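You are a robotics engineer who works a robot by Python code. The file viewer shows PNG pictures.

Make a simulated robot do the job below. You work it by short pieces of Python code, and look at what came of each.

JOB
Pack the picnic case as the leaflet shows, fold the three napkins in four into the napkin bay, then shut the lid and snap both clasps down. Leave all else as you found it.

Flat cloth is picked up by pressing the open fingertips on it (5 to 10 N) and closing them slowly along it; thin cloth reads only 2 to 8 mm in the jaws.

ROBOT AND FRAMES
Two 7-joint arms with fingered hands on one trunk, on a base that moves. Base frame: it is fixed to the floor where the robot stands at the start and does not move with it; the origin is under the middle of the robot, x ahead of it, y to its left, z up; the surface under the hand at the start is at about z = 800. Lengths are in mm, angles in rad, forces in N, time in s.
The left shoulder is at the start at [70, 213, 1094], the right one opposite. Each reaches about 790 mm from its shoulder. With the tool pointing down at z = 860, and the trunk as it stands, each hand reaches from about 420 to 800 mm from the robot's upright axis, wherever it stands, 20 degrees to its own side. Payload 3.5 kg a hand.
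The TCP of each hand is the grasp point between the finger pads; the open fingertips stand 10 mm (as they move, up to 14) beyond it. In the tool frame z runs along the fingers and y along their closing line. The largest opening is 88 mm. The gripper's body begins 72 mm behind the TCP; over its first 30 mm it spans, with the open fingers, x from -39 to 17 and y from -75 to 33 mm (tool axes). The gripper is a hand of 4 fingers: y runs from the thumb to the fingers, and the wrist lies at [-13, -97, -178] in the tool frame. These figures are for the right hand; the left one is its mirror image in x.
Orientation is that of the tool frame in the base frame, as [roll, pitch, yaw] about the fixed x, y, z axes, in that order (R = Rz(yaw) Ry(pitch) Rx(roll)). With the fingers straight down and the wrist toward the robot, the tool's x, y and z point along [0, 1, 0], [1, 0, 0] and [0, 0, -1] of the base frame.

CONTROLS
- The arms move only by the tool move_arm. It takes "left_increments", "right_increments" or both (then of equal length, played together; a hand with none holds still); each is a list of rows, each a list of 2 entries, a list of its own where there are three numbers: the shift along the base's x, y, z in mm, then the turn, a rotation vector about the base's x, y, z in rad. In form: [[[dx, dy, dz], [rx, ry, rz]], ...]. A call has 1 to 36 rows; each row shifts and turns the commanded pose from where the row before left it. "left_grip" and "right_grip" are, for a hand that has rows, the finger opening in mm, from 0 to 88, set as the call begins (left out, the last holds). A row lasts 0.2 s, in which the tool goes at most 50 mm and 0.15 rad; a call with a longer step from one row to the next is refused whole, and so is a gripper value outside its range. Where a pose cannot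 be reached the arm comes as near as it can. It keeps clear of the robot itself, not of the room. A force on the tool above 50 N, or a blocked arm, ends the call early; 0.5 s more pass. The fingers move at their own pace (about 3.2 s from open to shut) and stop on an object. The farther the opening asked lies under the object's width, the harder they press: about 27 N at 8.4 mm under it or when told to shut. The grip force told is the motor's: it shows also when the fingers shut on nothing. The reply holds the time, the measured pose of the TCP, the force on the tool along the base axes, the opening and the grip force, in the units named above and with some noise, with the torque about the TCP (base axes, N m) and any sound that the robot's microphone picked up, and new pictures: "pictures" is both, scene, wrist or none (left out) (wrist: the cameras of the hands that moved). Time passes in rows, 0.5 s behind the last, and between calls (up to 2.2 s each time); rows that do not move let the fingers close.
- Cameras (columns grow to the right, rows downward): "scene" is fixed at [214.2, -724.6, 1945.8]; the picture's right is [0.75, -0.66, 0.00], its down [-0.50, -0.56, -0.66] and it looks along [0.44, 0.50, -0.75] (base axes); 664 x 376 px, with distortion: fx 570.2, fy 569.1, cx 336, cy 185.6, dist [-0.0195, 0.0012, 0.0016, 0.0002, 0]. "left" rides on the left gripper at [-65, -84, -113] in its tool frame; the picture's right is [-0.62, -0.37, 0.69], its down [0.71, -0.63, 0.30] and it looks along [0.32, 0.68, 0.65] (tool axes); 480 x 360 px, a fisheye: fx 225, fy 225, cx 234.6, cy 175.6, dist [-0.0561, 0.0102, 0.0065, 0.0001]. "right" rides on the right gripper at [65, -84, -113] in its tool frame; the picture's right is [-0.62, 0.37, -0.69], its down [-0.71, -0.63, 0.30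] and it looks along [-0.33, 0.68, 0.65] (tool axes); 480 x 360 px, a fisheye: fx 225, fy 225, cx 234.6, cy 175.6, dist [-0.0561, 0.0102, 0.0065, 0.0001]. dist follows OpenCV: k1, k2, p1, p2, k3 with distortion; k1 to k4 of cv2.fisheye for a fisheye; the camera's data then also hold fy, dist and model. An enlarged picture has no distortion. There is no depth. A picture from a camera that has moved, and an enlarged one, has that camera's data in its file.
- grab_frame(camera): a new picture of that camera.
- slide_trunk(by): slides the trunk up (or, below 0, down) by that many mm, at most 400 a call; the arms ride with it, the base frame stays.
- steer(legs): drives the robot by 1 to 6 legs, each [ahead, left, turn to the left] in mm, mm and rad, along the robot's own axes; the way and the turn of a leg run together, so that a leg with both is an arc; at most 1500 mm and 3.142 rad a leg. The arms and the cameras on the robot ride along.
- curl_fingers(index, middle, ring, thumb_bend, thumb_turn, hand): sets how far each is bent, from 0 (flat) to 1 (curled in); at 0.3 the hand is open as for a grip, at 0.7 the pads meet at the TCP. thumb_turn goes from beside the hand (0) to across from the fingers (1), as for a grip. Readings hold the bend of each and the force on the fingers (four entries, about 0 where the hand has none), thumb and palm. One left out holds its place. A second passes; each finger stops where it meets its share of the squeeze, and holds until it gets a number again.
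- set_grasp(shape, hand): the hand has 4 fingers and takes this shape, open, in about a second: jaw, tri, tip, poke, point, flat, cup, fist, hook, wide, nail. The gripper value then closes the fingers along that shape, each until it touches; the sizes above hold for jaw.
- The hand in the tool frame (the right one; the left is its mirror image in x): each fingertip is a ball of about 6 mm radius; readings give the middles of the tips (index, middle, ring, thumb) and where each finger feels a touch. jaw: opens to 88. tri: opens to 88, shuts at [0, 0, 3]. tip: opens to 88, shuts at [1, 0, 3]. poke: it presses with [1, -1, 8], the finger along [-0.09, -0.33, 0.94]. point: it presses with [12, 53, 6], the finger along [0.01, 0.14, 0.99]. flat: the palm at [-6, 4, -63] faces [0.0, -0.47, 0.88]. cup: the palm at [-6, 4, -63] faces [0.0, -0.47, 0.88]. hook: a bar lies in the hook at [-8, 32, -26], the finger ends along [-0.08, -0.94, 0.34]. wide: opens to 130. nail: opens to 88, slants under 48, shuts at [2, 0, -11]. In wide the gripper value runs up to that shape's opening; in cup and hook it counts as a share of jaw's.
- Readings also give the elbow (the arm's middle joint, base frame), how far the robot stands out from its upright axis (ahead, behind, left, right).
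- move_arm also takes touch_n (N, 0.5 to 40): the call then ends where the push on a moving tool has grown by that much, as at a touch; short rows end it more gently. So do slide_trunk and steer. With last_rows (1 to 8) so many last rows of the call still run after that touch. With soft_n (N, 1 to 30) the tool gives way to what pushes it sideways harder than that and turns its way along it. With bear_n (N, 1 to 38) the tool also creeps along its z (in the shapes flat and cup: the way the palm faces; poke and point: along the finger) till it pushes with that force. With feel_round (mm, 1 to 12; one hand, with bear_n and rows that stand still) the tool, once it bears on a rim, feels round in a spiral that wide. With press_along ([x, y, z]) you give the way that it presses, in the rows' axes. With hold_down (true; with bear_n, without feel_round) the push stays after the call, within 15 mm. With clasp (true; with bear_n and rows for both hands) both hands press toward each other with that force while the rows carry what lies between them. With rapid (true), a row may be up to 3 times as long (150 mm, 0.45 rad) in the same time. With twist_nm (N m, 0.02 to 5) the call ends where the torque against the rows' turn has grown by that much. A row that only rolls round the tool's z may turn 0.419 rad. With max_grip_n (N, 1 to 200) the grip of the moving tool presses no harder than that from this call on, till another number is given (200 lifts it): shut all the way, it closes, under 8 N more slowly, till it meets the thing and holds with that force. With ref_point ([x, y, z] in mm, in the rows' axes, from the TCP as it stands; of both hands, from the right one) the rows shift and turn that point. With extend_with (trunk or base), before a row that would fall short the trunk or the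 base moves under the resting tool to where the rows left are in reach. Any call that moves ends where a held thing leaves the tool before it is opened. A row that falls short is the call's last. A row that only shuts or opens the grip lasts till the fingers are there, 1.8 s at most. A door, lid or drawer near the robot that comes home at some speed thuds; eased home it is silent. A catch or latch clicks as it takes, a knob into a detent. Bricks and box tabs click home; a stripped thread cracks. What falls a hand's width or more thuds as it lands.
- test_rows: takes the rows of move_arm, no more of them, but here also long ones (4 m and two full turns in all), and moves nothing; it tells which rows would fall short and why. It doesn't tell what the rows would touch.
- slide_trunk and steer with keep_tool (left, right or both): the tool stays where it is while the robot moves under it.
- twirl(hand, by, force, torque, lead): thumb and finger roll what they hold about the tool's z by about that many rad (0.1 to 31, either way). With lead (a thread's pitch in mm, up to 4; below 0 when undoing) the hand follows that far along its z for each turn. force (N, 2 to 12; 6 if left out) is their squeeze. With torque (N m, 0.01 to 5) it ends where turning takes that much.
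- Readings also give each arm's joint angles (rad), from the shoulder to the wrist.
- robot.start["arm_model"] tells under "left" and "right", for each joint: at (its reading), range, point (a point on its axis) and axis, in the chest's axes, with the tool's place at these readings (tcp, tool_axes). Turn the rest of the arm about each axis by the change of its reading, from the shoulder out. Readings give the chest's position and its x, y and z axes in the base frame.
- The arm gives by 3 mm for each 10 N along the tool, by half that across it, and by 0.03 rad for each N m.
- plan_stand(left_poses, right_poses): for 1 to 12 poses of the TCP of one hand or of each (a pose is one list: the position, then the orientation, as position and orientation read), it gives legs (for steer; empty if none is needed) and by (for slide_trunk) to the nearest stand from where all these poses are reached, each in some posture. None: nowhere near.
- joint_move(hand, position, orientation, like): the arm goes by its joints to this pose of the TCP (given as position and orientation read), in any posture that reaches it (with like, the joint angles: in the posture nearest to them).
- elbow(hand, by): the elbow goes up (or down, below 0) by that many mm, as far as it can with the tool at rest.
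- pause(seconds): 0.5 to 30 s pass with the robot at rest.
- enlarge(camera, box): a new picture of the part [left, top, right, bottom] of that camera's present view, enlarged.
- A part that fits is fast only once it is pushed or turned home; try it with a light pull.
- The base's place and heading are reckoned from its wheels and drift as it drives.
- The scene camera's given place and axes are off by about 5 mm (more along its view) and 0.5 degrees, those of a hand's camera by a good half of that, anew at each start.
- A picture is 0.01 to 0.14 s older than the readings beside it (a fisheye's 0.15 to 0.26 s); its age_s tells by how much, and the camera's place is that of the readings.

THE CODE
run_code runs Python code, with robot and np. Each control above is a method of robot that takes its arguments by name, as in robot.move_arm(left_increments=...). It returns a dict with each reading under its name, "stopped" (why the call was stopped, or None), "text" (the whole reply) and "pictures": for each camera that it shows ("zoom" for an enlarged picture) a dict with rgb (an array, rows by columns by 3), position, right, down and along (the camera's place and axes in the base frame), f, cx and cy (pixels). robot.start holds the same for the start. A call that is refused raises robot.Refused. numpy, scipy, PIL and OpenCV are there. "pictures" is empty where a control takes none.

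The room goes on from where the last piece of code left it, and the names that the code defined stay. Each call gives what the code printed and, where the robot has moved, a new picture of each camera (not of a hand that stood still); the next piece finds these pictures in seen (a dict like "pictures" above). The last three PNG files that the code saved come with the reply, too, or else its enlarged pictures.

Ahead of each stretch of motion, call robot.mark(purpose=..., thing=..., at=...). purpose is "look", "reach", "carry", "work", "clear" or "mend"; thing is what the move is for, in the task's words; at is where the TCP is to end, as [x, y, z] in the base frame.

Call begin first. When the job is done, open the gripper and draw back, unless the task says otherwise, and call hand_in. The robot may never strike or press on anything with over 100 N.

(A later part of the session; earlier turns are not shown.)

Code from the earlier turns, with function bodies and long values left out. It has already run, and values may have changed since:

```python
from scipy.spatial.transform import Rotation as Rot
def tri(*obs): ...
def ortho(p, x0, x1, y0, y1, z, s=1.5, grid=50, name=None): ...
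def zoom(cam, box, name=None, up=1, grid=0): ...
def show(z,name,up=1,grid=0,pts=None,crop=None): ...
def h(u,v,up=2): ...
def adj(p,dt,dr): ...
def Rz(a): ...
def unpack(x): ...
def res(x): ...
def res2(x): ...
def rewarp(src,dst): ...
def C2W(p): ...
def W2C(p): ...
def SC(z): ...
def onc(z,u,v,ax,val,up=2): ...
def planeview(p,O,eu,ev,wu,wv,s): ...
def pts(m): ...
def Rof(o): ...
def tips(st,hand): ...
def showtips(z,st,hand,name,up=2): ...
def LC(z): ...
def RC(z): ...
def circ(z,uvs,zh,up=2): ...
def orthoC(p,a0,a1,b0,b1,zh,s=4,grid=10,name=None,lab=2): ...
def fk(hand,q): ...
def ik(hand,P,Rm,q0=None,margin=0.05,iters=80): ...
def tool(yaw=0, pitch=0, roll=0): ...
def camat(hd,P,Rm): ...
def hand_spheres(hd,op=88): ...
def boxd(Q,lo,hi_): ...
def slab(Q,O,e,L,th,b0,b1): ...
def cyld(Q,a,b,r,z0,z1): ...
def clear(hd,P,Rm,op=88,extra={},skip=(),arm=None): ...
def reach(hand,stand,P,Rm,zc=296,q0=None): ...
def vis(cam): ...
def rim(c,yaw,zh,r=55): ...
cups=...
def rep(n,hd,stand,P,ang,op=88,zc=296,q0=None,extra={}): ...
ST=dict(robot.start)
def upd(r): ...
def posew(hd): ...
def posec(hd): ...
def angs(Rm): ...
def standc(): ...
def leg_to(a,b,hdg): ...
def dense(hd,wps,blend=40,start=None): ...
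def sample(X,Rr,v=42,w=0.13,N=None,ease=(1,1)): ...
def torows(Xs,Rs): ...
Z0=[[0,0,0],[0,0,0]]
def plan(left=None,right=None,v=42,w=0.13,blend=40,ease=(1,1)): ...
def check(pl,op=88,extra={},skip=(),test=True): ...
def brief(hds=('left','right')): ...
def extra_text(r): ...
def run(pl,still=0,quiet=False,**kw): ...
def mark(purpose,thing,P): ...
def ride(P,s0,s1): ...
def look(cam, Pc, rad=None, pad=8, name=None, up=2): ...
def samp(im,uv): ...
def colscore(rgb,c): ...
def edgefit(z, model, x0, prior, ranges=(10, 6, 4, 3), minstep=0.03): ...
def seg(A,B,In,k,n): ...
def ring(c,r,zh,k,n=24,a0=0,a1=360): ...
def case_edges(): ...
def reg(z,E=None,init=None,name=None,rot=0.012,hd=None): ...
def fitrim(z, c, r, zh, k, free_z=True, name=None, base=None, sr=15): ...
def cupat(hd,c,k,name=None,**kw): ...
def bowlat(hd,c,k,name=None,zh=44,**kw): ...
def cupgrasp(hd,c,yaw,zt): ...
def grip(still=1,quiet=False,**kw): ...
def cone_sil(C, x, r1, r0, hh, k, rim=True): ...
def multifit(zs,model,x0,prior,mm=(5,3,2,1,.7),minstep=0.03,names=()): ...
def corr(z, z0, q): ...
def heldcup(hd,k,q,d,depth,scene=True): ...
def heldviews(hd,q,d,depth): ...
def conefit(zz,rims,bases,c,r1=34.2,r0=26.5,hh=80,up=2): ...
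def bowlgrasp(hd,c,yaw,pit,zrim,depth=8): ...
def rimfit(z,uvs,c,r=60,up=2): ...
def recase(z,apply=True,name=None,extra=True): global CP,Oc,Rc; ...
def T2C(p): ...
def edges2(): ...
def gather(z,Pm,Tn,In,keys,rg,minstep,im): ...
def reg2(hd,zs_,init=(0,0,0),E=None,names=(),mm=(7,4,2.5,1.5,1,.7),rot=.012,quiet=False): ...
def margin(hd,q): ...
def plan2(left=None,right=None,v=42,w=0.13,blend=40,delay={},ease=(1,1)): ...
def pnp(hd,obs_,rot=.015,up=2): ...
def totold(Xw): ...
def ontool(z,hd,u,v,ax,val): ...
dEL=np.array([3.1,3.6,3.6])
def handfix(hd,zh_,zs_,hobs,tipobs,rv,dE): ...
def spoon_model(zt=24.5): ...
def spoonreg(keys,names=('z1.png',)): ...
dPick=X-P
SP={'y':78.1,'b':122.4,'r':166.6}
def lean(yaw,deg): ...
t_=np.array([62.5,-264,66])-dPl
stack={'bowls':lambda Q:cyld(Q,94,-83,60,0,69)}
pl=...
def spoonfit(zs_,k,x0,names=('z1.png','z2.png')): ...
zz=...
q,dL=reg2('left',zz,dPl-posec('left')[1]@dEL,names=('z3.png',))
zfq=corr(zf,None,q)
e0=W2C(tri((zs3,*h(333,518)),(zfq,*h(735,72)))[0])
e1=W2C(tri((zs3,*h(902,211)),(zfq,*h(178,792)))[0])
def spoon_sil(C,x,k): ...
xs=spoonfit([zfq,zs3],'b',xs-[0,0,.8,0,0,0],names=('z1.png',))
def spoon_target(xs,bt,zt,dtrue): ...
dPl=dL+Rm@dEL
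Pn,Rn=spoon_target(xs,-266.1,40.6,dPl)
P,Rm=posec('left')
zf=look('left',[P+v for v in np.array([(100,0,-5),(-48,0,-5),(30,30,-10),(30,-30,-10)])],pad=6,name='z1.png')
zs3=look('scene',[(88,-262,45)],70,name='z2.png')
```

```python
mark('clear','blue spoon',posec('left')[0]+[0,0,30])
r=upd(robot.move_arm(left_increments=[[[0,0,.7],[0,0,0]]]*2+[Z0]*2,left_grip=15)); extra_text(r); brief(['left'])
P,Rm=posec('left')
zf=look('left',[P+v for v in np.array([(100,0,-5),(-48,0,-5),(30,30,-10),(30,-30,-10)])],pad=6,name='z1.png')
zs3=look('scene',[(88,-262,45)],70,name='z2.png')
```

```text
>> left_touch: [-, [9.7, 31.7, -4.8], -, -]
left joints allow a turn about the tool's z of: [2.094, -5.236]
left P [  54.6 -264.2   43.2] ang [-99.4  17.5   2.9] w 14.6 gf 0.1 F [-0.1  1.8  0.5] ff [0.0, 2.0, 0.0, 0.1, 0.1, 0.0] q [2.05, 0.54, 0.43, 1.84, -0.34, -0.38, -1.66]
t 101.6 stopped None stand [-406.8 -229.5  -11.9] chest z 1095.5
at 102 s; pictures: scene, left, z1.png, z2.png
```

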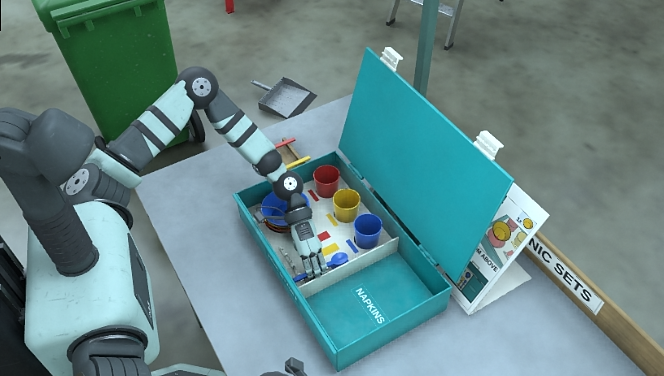

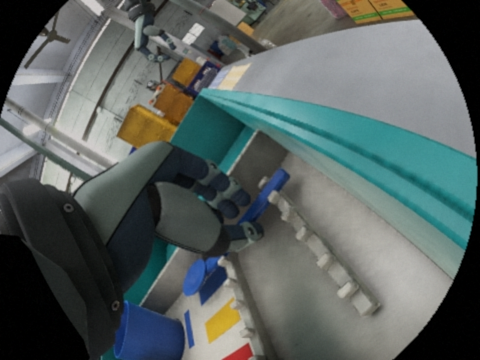

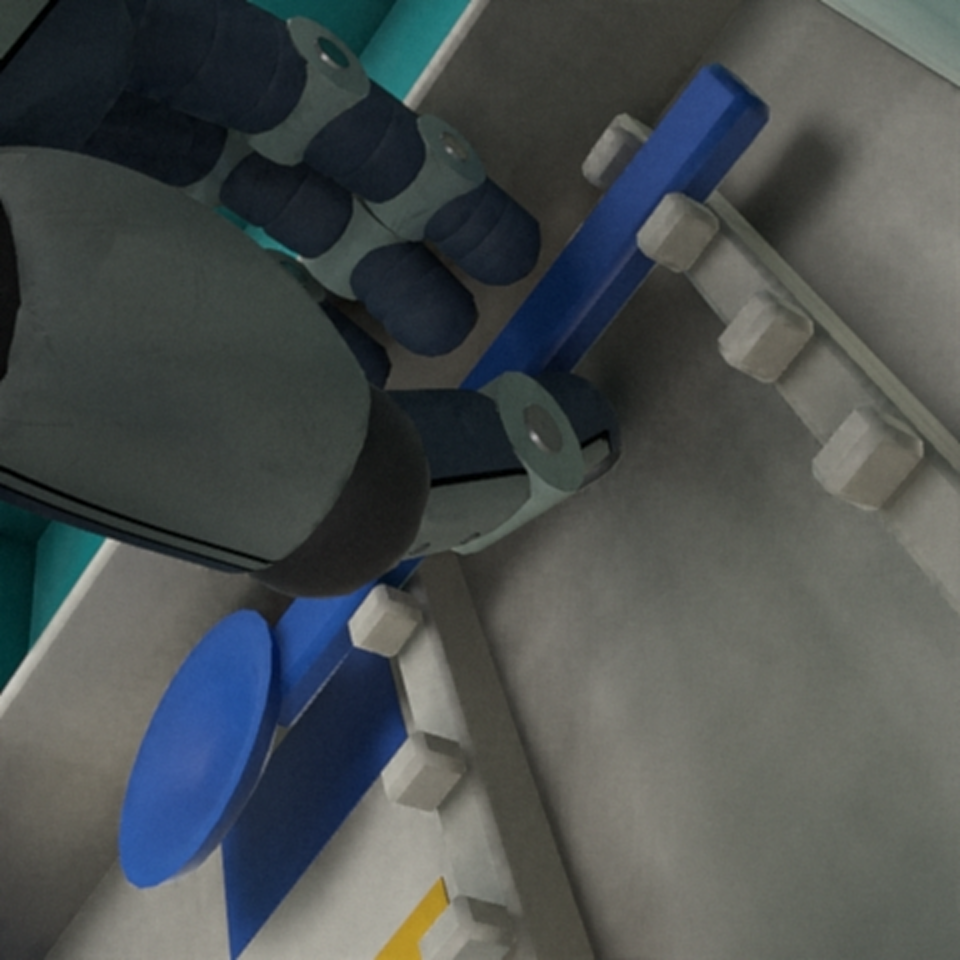

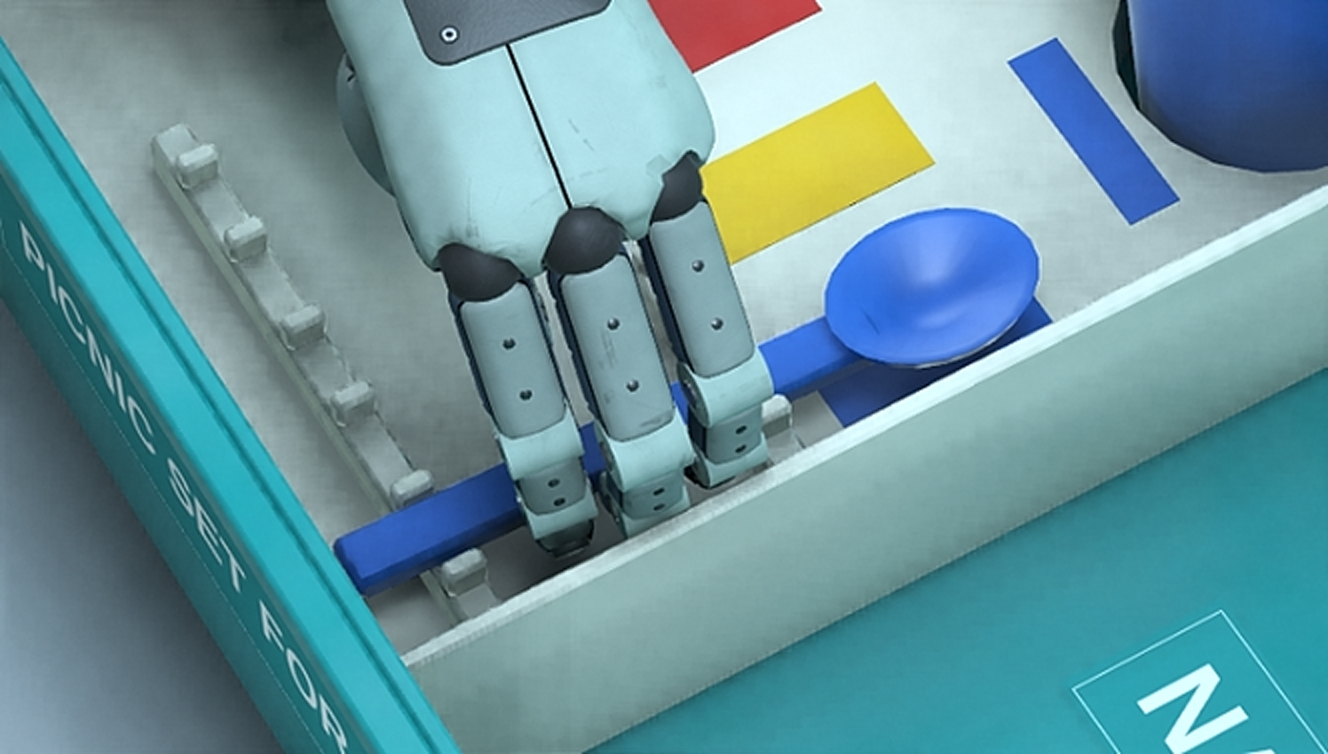

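```python
P,Rm=posec('left')
g=np.array([206,SP['y'],24.3])-dPick
pl=plan(left=[(P+[0,3,3],None,1),(P+[0,5,22],None,8),(P+[0,15,85],lean(-95,10),40),((95,-100,165),(-10,0,0),80),(g+[-15,-5,125],(75,0,0),45),(g+[0,0,60],(90.8,0,0),20),(g+[0,0,19],)],v=40,w=.145)
Xs,Rs=pl['left']
# slow start out of the notch
pl0=plan(left=[(P+[0,3,3],None,1),(P+[0,5,20],)],v=6,ease=(1,0))['left']
X1,R1=sample(*dense('left',[(P+[0,15,85],lean(-95,10),40),((95,-100,165),(-10,0,0),80),(g+[-15,-5,125],(75,0,0),45),(g+[0,0,60],(90.8,0,0),20),(g+[0,0,19],)],start=(pl0[0][-1],pl0[1][-1].as_matrix())),40,.145)
def cat(*ps): return np.vstack([ps[0][0]]+[p[0][1:] for p in ps[1:]]),Rot.concatenate([ps[0][1]]+[p[1][1:] for p in ps[1:]])
pl={'left':cat(pl0,(X1,R1))}; check(pl,op=20,extra={**cups,**stack},test=False)
```

```text
left rows 31 ikerr 0 [2.0, 0.23, 0.14, 1.23, 1.05, -0.5, 0.97] {'div': (7, 9, 1), 'front': (8, 23, 1), 'leftw': (26, 2, 31), 'lid': (27, 23, 31)}
at 102 s; pictures: none, as the robot has not moved
```

```python
mark('clear','blue spoon',pl0[0][-1])
r=run({'left':pl0},quiet=True)
mark('reach','yellow spoon',g)
r=run({'left':(X1,R1)},left_grip=24)
X=spoonreg('ry',('z1.png',))
zs3=look('scene',[(88,-262,45)],70,name='z2.png')
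```

```text
>> left joints allow a turn about the tool's z of: [2.094, -5.236]
>> left joints allow a turn about the tool's z of: [3.665, -1.047]
left P [196.6  81.4  40.9] ang [90.7  0.1  0.2] w 21.6 gf 0.0 F [ 0.  -0.1  0. ] ff [0.0, 0.0, 0.0, 0.0, 0.0, 0.1] q [2.02, 0.23, 0.13, 1.26, 1.04, -0.5, 0.99]
t 108.7 stopped None stand [-406.7 -229.6  -11.9] chest z 1095.5
left true-told at TCP [6.1 5.4 3. ] rot [-2.9, -0.36, -0.31] n 22 / 22 med 0.06
true TCP [203.9  91.   38. ] true-told [ 7.3  9.5 -2.9]
at 109 s; pictures: scene, left, z1.png, z2.png
```

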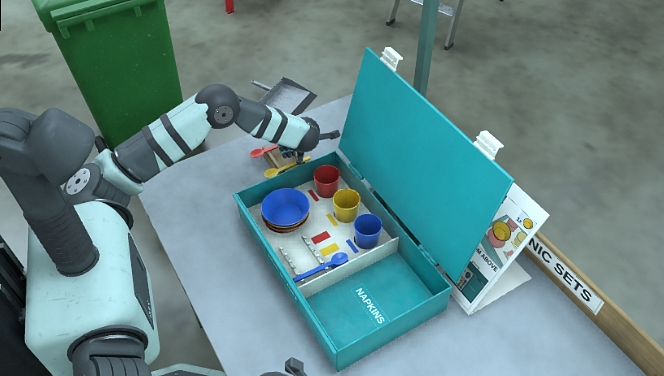

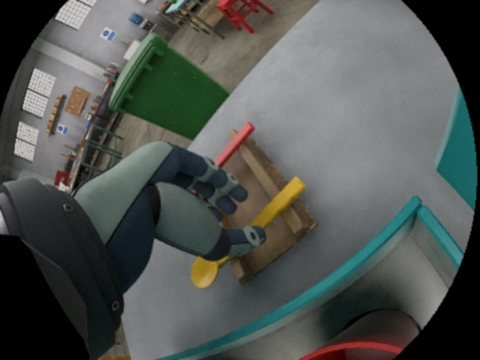

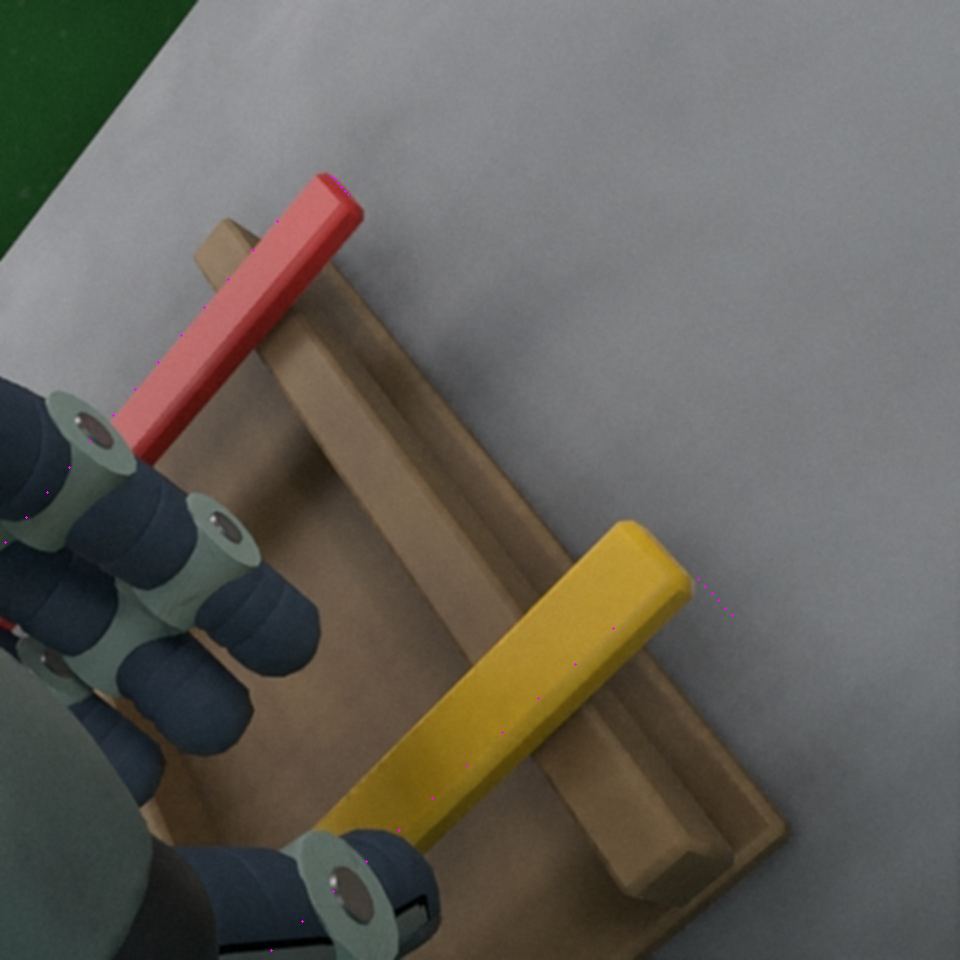

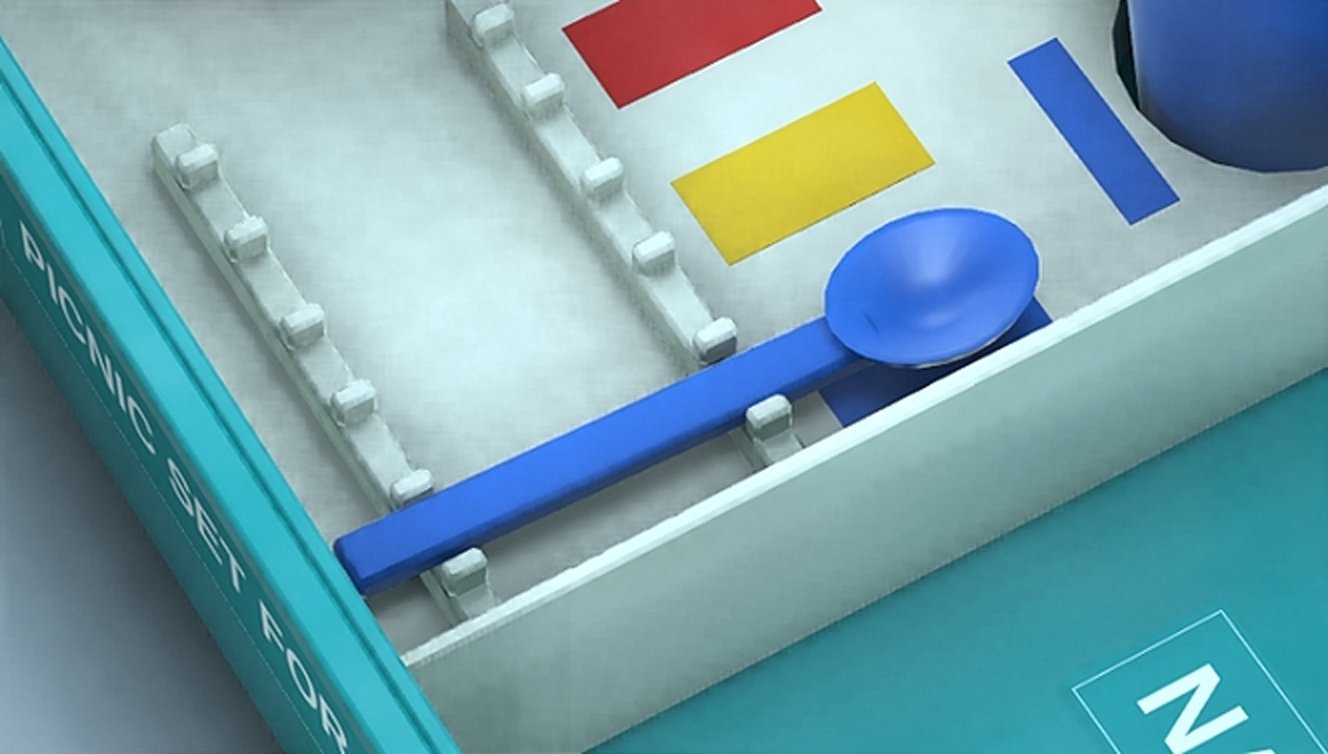

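```python
dL=np.array([10.4,-7.5,6.5])
X=spoonreg('ry',('z1.png',))
for z0 in(37.5,39.5):
    x,info=multifit([zs3],lambda C,x:spoon_sil(C,x,'b'),np.array([18.5,-266,z0,0,0,0]),[6,6,.05,.1,.1,.3],mm=(3,2,1.2,.8,.6),minstep=.025,names=('z2.png',)); print(x[:3],np.degrees(x[3:]),info)
zr_=look('right',[(20,-266,38),(160,-266,38)],pad=8,name='z3.png')
```

```text
left true-told at TCP [ 7.5 -6.3  5.2] rot [1.05, 1.17, -0.5] n 47 / 49 med 0.09
true TCP [205.2  79.7  40.4] true-told [ 8.5 -1.7 -0.5]
[  17.2 -264.1   37.5] [-3.4 -2.5 -1.2] {'n': 66, 'of': 66, 'med': 0.08}
[  16.6 -265.3   39.5] [-3.3 -2.3 -1.3] {'n': 66, 'of': 66, 'med': 0.04}
at 109 s; pictures: z1.png, z2.png, z3.png
```

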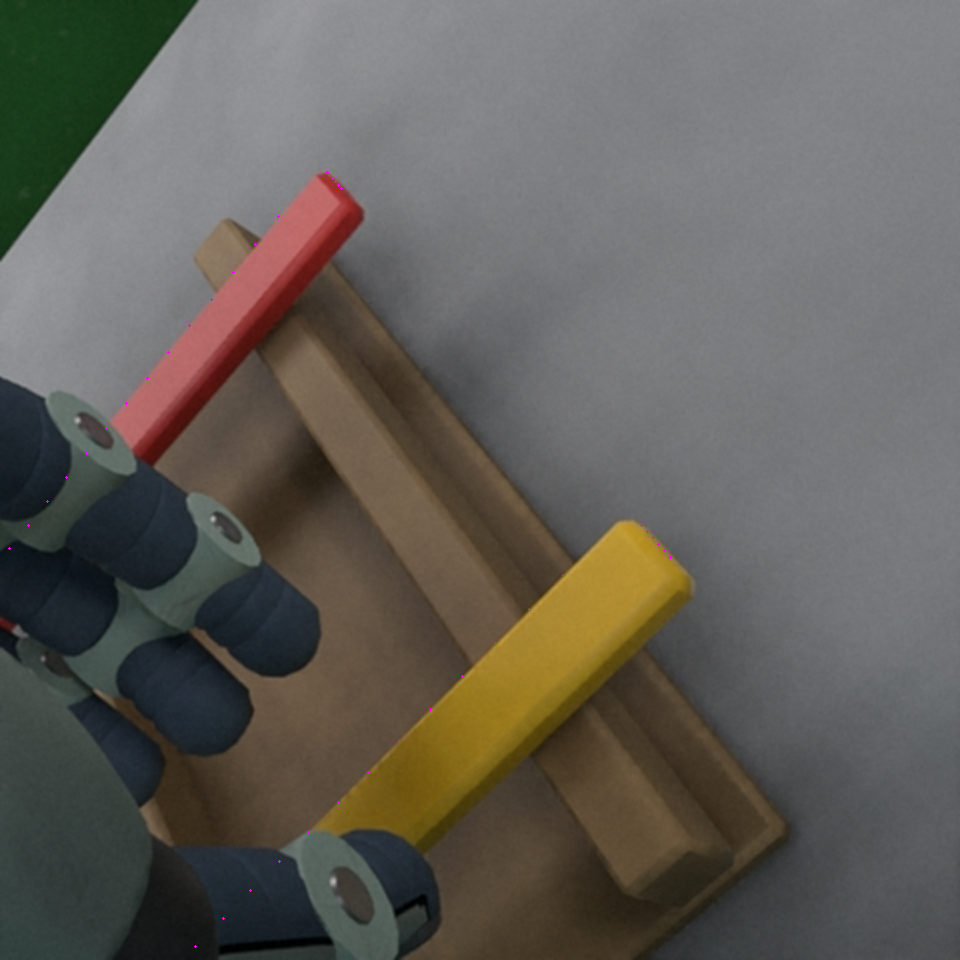

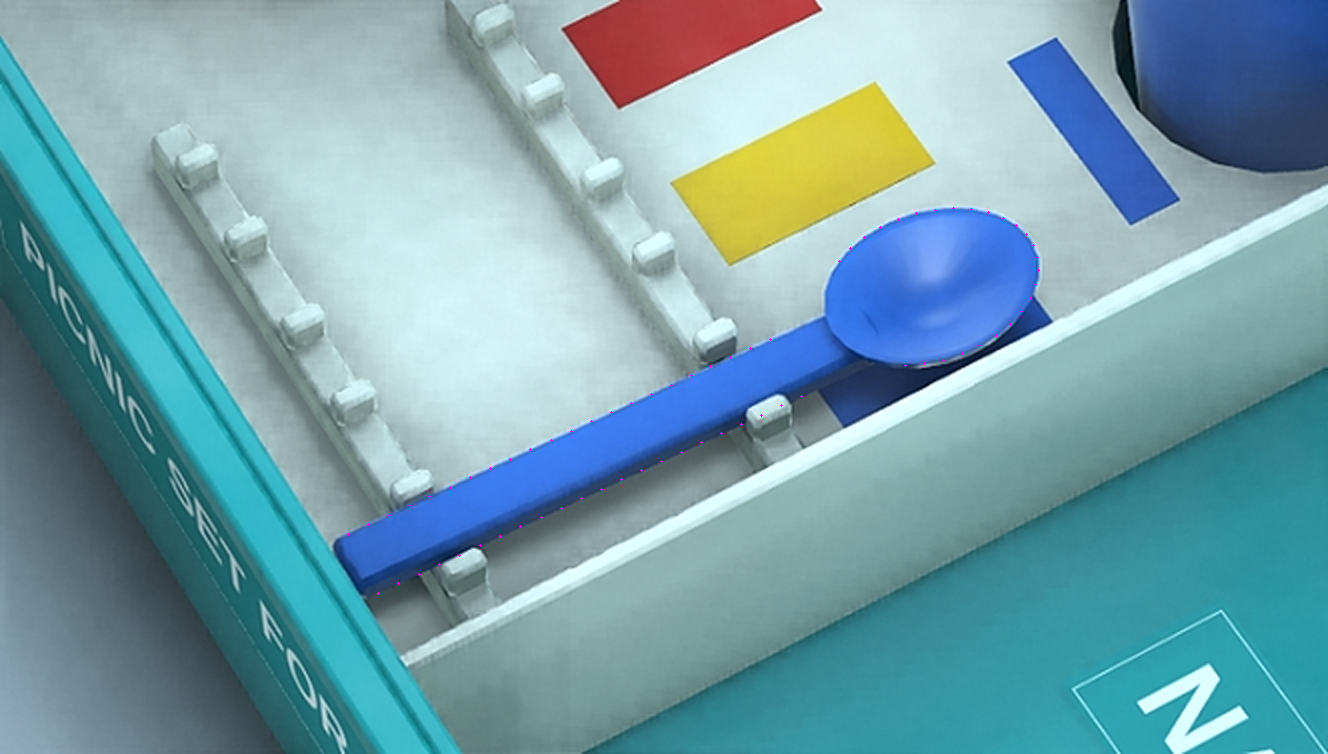

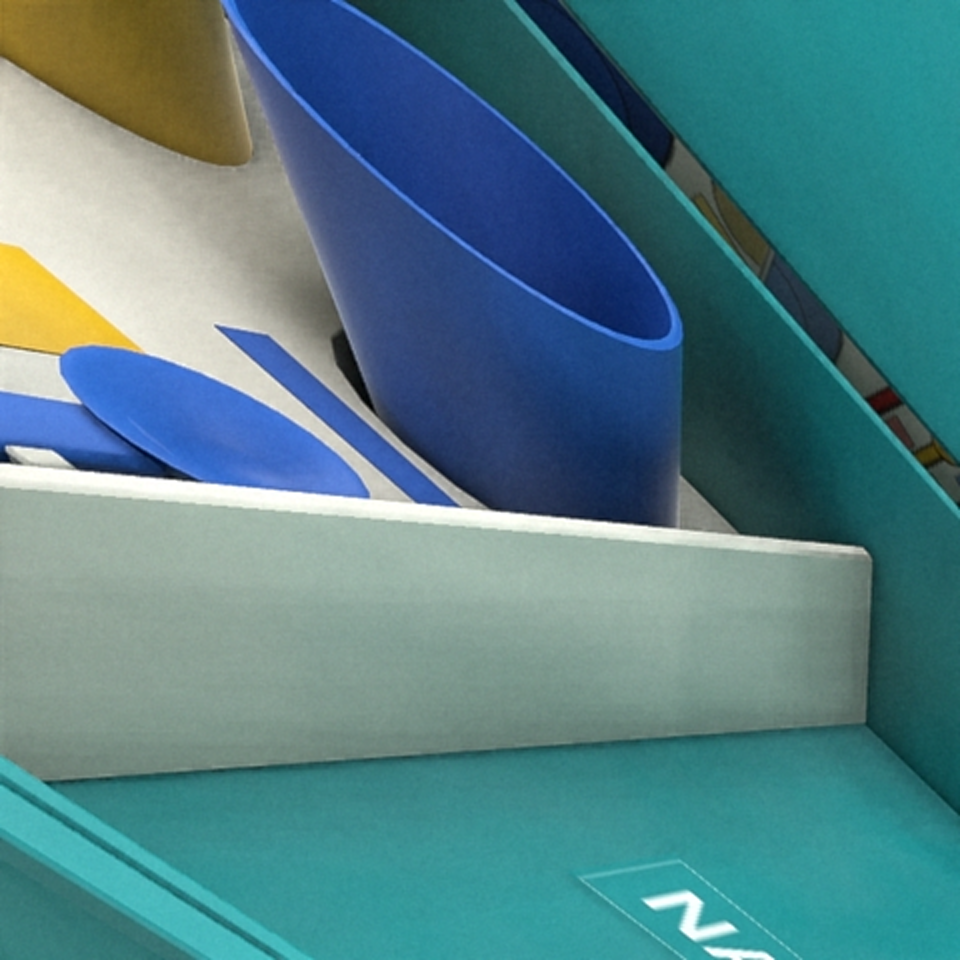

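```python
P,Rm=posec('left'); dPick=np.array([205.6,79,41.5])-P
g=np.array([206,SP['y'],24.3])-dPick
r=run(plan(left=[(g+[0,0,9],None,4),(g,)],v=9),quiet=True)
r=grip(still=5,left=0,max_grip_n=9)
print(ST['left_fingertips'],ST.get('left_touch'))
P,Rm=posec('left')
zs3=look('scene',[P+dPick+[-15,0,0]],50,name='z2.png')
```

```text
>> left joints allow a turn about the tool's z of: [3.491, -1.047]
>> left_touch: [[-4.8, 5.1, 2.7], [9.9, 4.4, 2.6], [22.2, 2.4, 1.9], [0.0, -7.3, 1.1]]
left joints allow a turn about the tool's z of: [3.491, -1.047]
left P [197.   80.6  24.3] ang [90.6  0.1  0.2] w 9.1 gf 9.0 F [0.  0.  0.3] ff [5.6, 1.3, 1.6, 0.1, 8.2, 0.0] q [1.98, 0.23, 0.14, 1.24, 1.03, -0.48, 1.0]
t 111.7 stopped None stand [-406.7 -229.6  -11.9] chest z 1095.5
[[-4.3, 9.1, 3.3], [9.5, 8.1, 2.1], [23.4, 5.4, -0.1], [-1.1, -10.9, 1.5]] [[-4.8, 5.1, 2.7], [9.9, 4.4, 2.6], [22.2, 2.4, 1.9], [0.0, -7.3, 1.1]]
at 112 s; pictures: scene, left, z2.png
```

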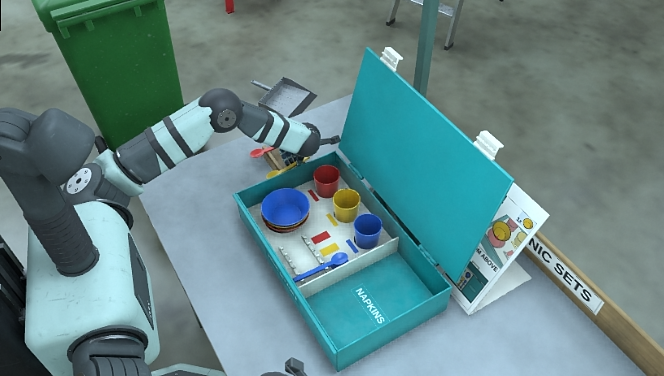

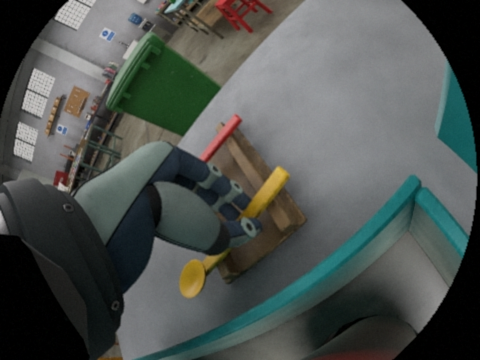

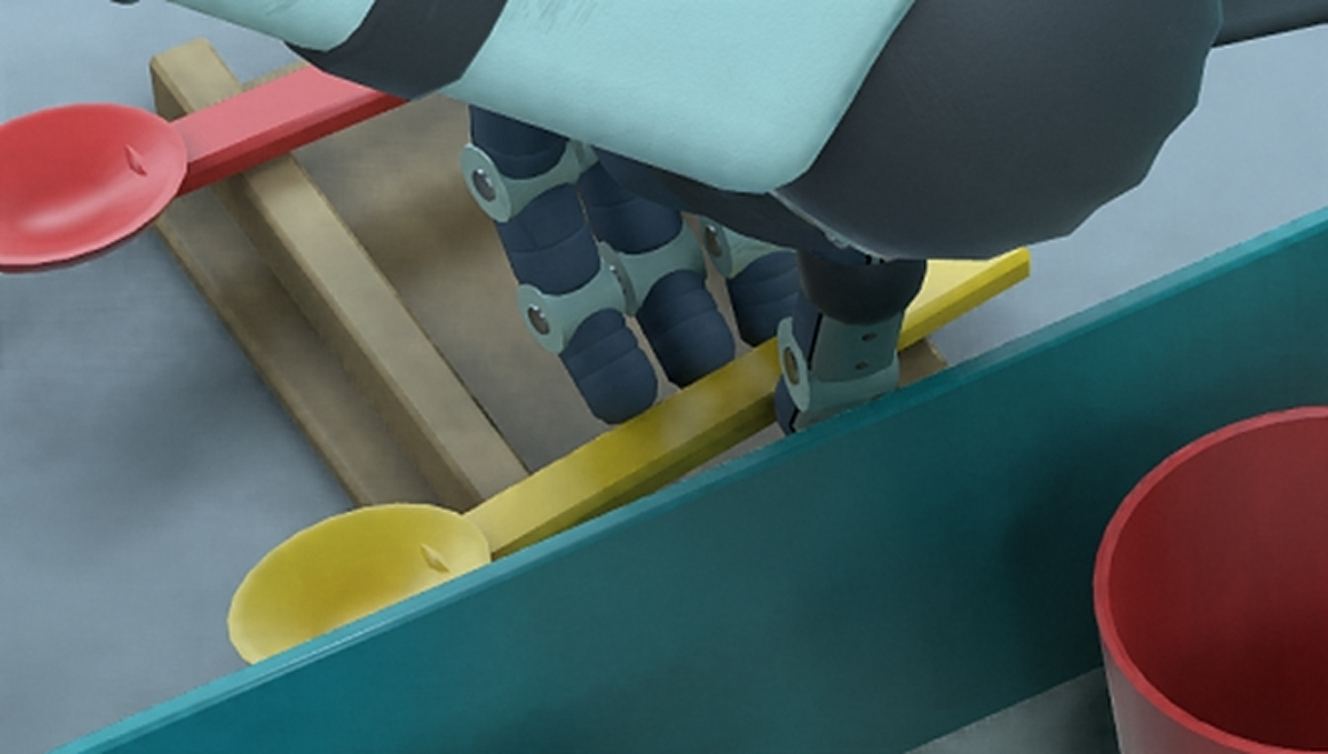

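```python
def carry_spoon(k,bt,ln,yaw=-98.3,first=()):
    P,Rm=posec('left'); t_=np.array([61,bt+1,62])-dPl
    pl=plan(left=[(P+[0,0,25],None,10),(P+[-3,0,75],None,25),(np.r_[P[0]-30,P[1]*.6,158],(65,0,0),50),((90,-90,165),(-15,0,0),80),(t_+[0,10,75],lean(yaw,ln),40),(t_,lean(yaw,ln))],v=40,w=.145)
    check(pl,op=10,extra={**cups,**stack},test=False)
    mark('carry',{'y':'yellow','r':'red'}[k]+' spoon',t_-[0,0,20])
    return run(pl)
def measure_spoon(k,bt,ln):
    P,Rm=posec('left')
    zf=look('left',[P+v for v in np.array([(100,0,-5),(-48,0,-5),(30,30,-30),(30,-30,-30)])],pad=6)
    zs3=look('scene',[(88,bt+4,55)],70)
    zz=[look('left',[(110,-170,27),(195,-200,27),(195,-266,27),(110,-278,27)],pad=3),look('left',[(3,-296,27),(3,-180,27),(40,-250,27)],pad=3),zf]
    q,dL=reg2('left',zz,dPl-Rm@dEL,names=('z3.png',))
    zfq=corr(zf,None,q); T=P+dL+Rm@dEL; print('true TCP',T)
    xs=spoonfit([zfq,zs3],k,np.r_[T+[-42.5,-2,-3],0,0,np.radians(-ln)])
    return xs,dL+Rm@dEL,zfq,zs3
r=carry_spoon('y',-224.3,4)
xs,dPl,zfq,zs3=measure_spoon('y',-224.3,4)
```

```text
left rows 28 ikerr 0 [2.23, 0.48, 0.37, 1.88, -0.14, -0.44, -1.58] {'leftw': (25, 2, 1), 'lid': (27, 23, 1), 'front': (33, 6, 28), 'div': (35, 13, 28)}
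>> left_touch: [[-4.7, 4.8, 2.6], [8.2, 5.4, 4.1], -, [0.4, -6.6, 1.7]]
left joints allow a turn about the tool's z of: [2.094, -5.236]
left P [  54.1 -223.7   59.1] ang [-98.4   4.    0.6] w 7.9 gf 9.2 F [-0.7 -0.1 -0.1] ff [5.2, 2.1, 0.1, 0.0, 7.3, 0.0] q [2.25, 0.49, 0.36, 1.91, -0.14, -0.43, -1.59]
t 117.8 stopped None stand [-406.7 -229.6  -11.9] chest z 1095.7
left true-told at TCP [4.3 4.3 5.6] rot [0.01, 0.29, -0.46] n 109 / 114 med 0.06
true TCP [  61.  -223.6   61.4]
end [  18.9 -219.7   60.5] ypr [-3.7  1.6 -0.4] at rails [  35.9 -220.8   60.1] [  99.7 -224.9   58.3] {'n': 30, 'of': 39, 'med': 0.11}
at 118 s; pictures: scene, left, z3.png, z1.png, z2.png
```

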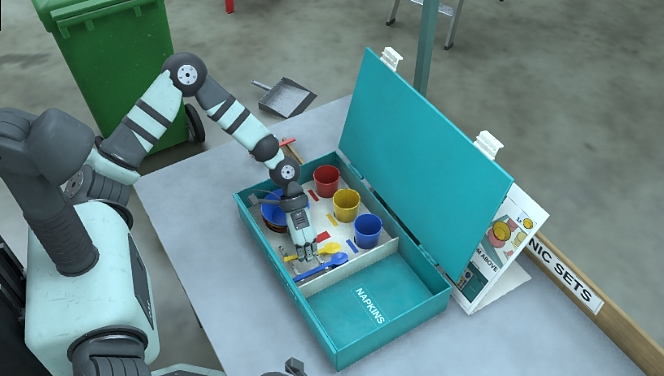

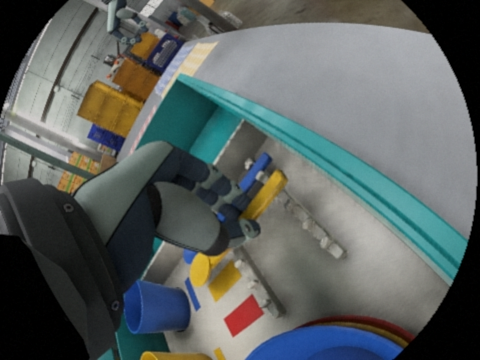

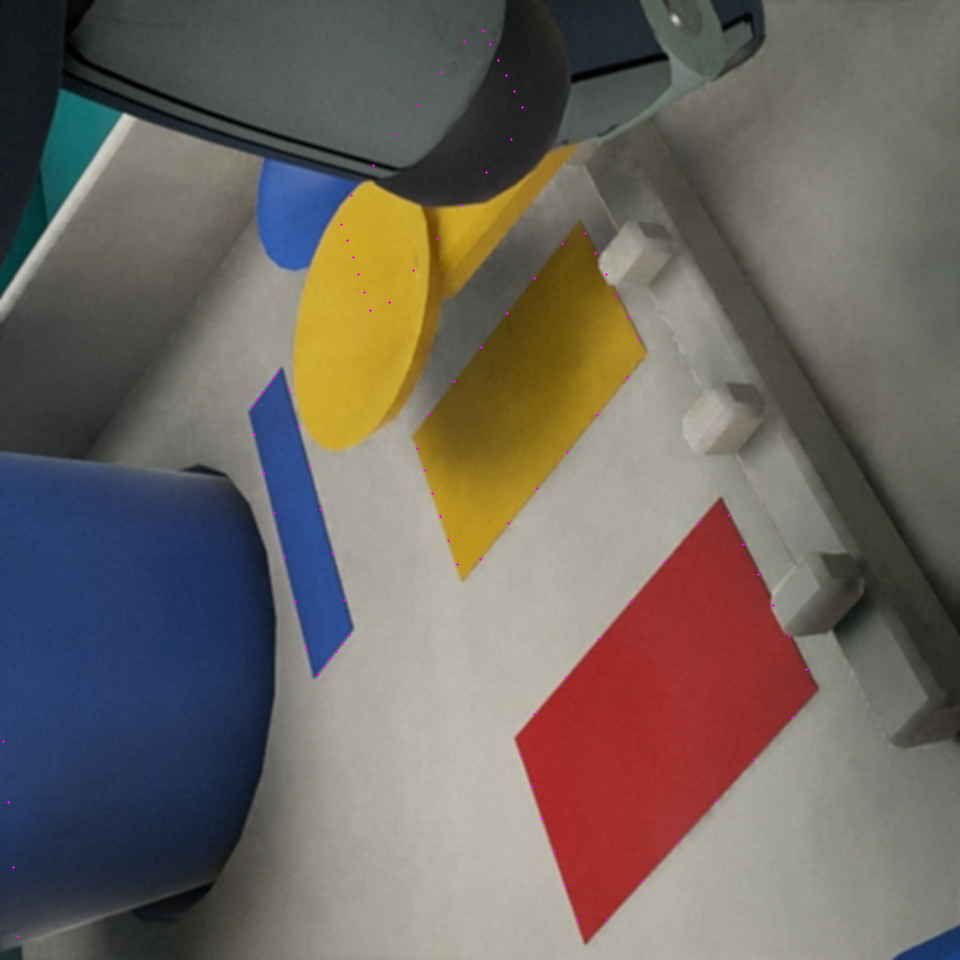

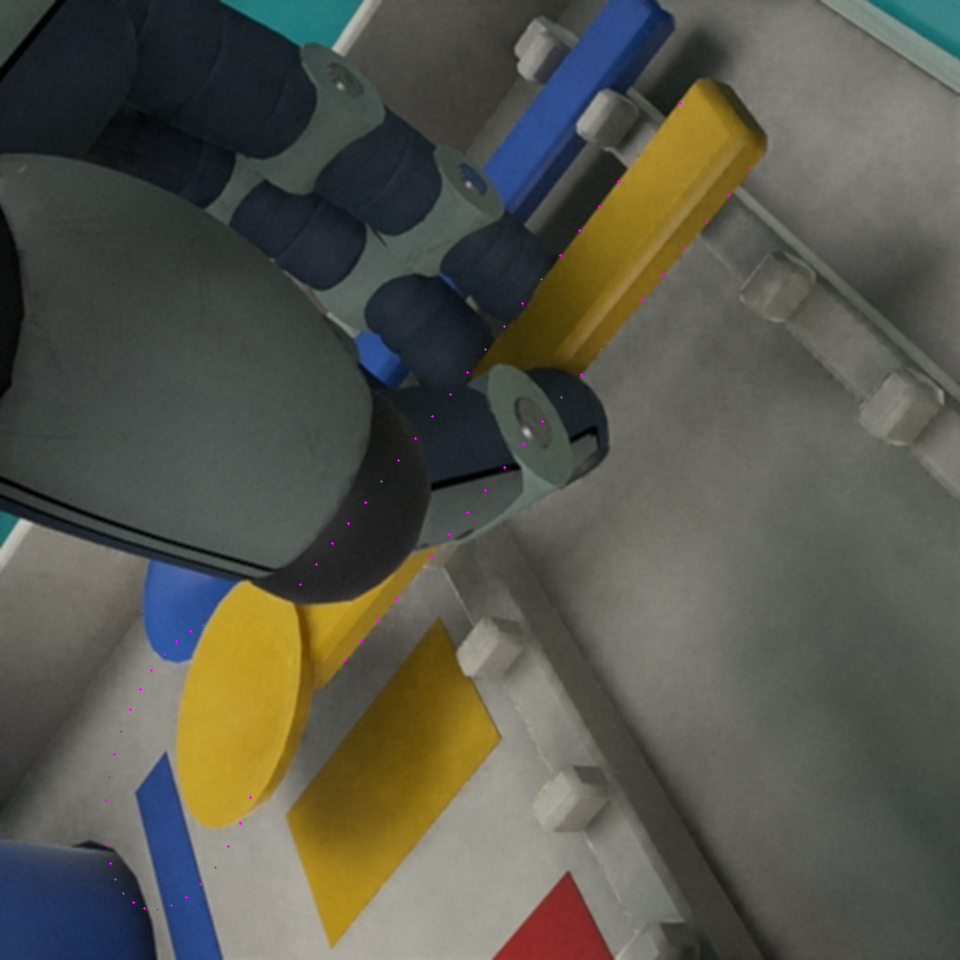

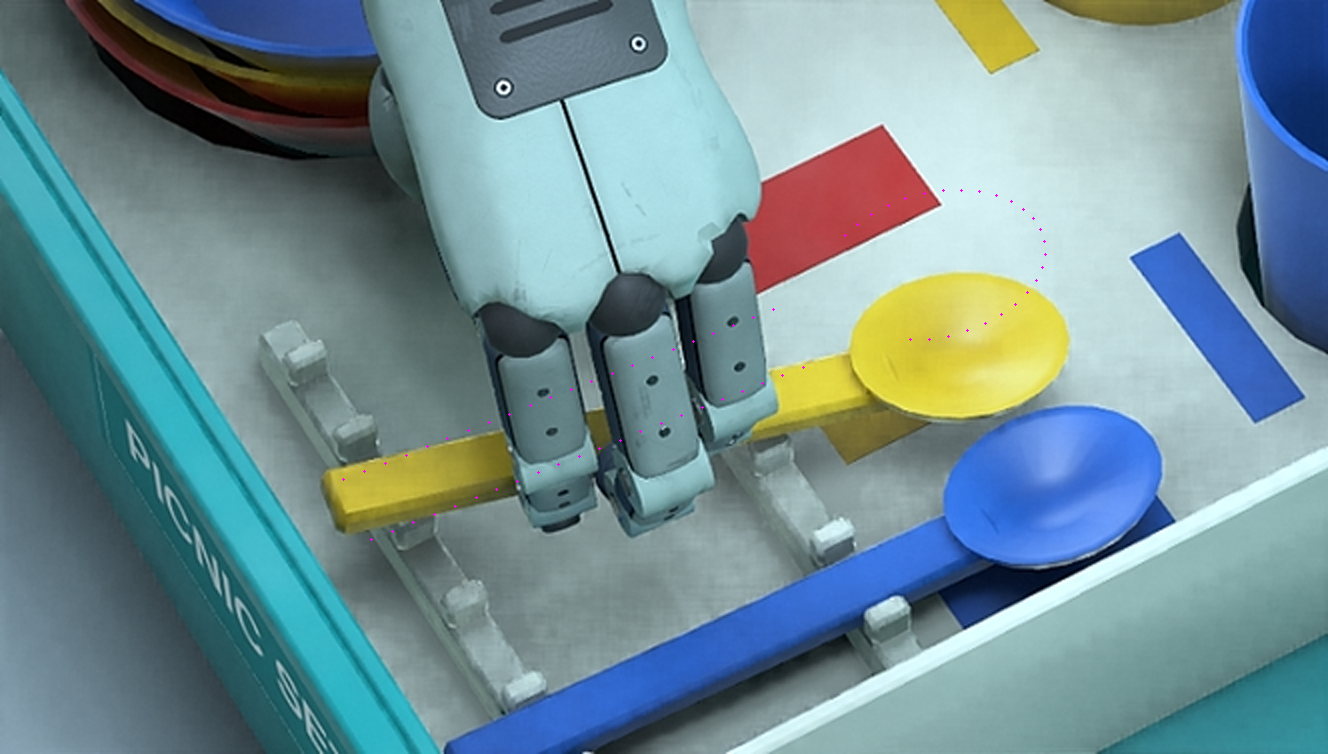

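```python
e0=W2C(tri((zs3,*h(332,502)),(zfq,*h(738,112)))[0]); e1=W2C(tri((zs3,*h(960,345)),(zfq,*h(241,700)))[0]); print(e0,e1)
xs=spoonfit([zfq,zs3],'y',np.r_[e0,np.arctan2(e1[1]-e0[1],e1[0]-e0[0]),-np.arctan2(e1[2]-4.5-e0[2],119),np.radians(0)])
```

```text
[  19.6 -217.5   62.3] [ 136.8 -237.4   49.1]
end [  19.6 -217.8   62.4] ypr [-9.6  8.1  2. ] at rails [  36.1 -220.6   60. ] [  98.6 -231.2   51. ] {'n': 85, 'of': 90, 'med': 0.1}
at 118 s; pictures: z1.png, z2.png
```

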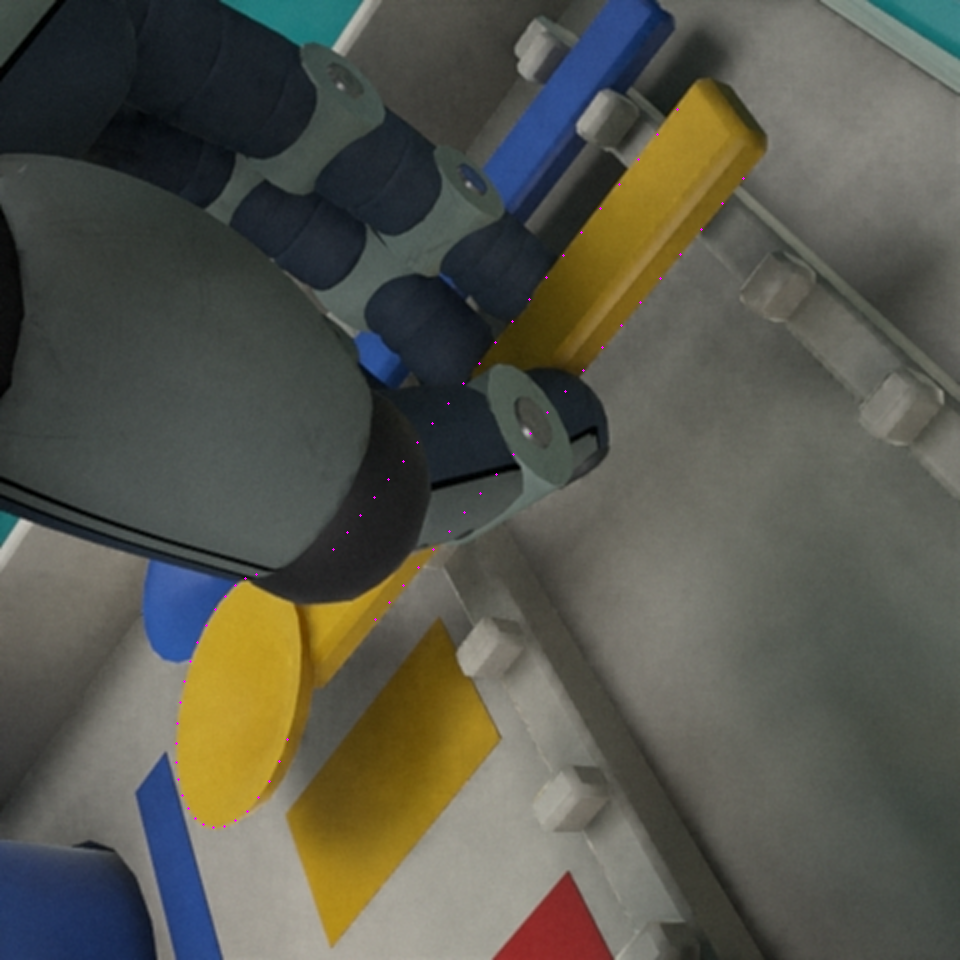

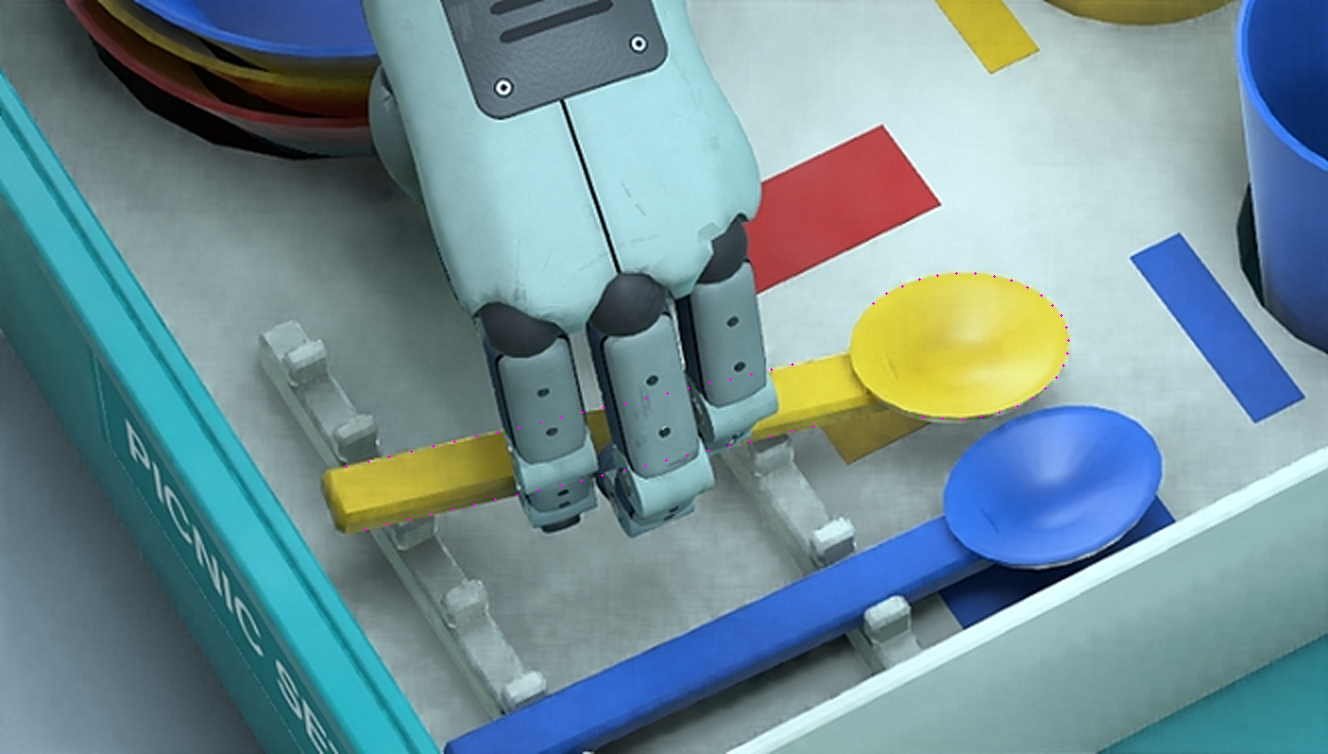

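```python
Pn,Rn=spoon_target(xs,-224.3,38.6,dPl); print(angs(Rn))
mark('carry','yellow spoon',Pn)
r=run(plan(left=[(Pn+[0,0,12],Rn,2),(Pn,)],v=5,w=.07),touch_n=1.5)
P,Rm=posec('left')
zf=look('left',[P+v for v in np.array([(100,0,-5),(-48,0,-5),(30,30,-10),(30,-30,-10)])],pad=6,name='z1.png')
zs3=look('scene',[(88,-225,45)],70,name='z2.png')
```

```text
move [ -0.9   0.5 -17.9]
[-89.3   4.1   8.7]
>> left_touch: [[-4.4, 5.0, 2.8], [7.8, 3.8, 4.3], [19.0, 1.7, 4.2], [-1.1, -6.7, 3.1]]
left joints allow a turn about the tool's z of: [2.094, -1.047]
stopped in row 7 (left hand): the force on the tool changed by as much as was asked; the commanded pose now lies on the row's line, as far along as the tool got
left P [  53.2 -223.9   47.8] ang [-89.4   3.9   8.6] w 7.7 gf 9.7 F [-0.2  0.5  0.4] ff [5.1, 2.1, 1.0, 0.0, 7.6, 0.0] q [2.26, 0.53, 0.36, 2.07, -0.1, -0.08, -1.6]
t 119.7 stopped stopped in row 7 (left hand): the force on the tool changed by as much as was asked; the commanded pose now lies on the row's line, as far along as the tool got stand [-406.7 -229.6  -11.9] chest z 1095.6
at 120 s; pictures: scene, left, z1.png, z2.png
```

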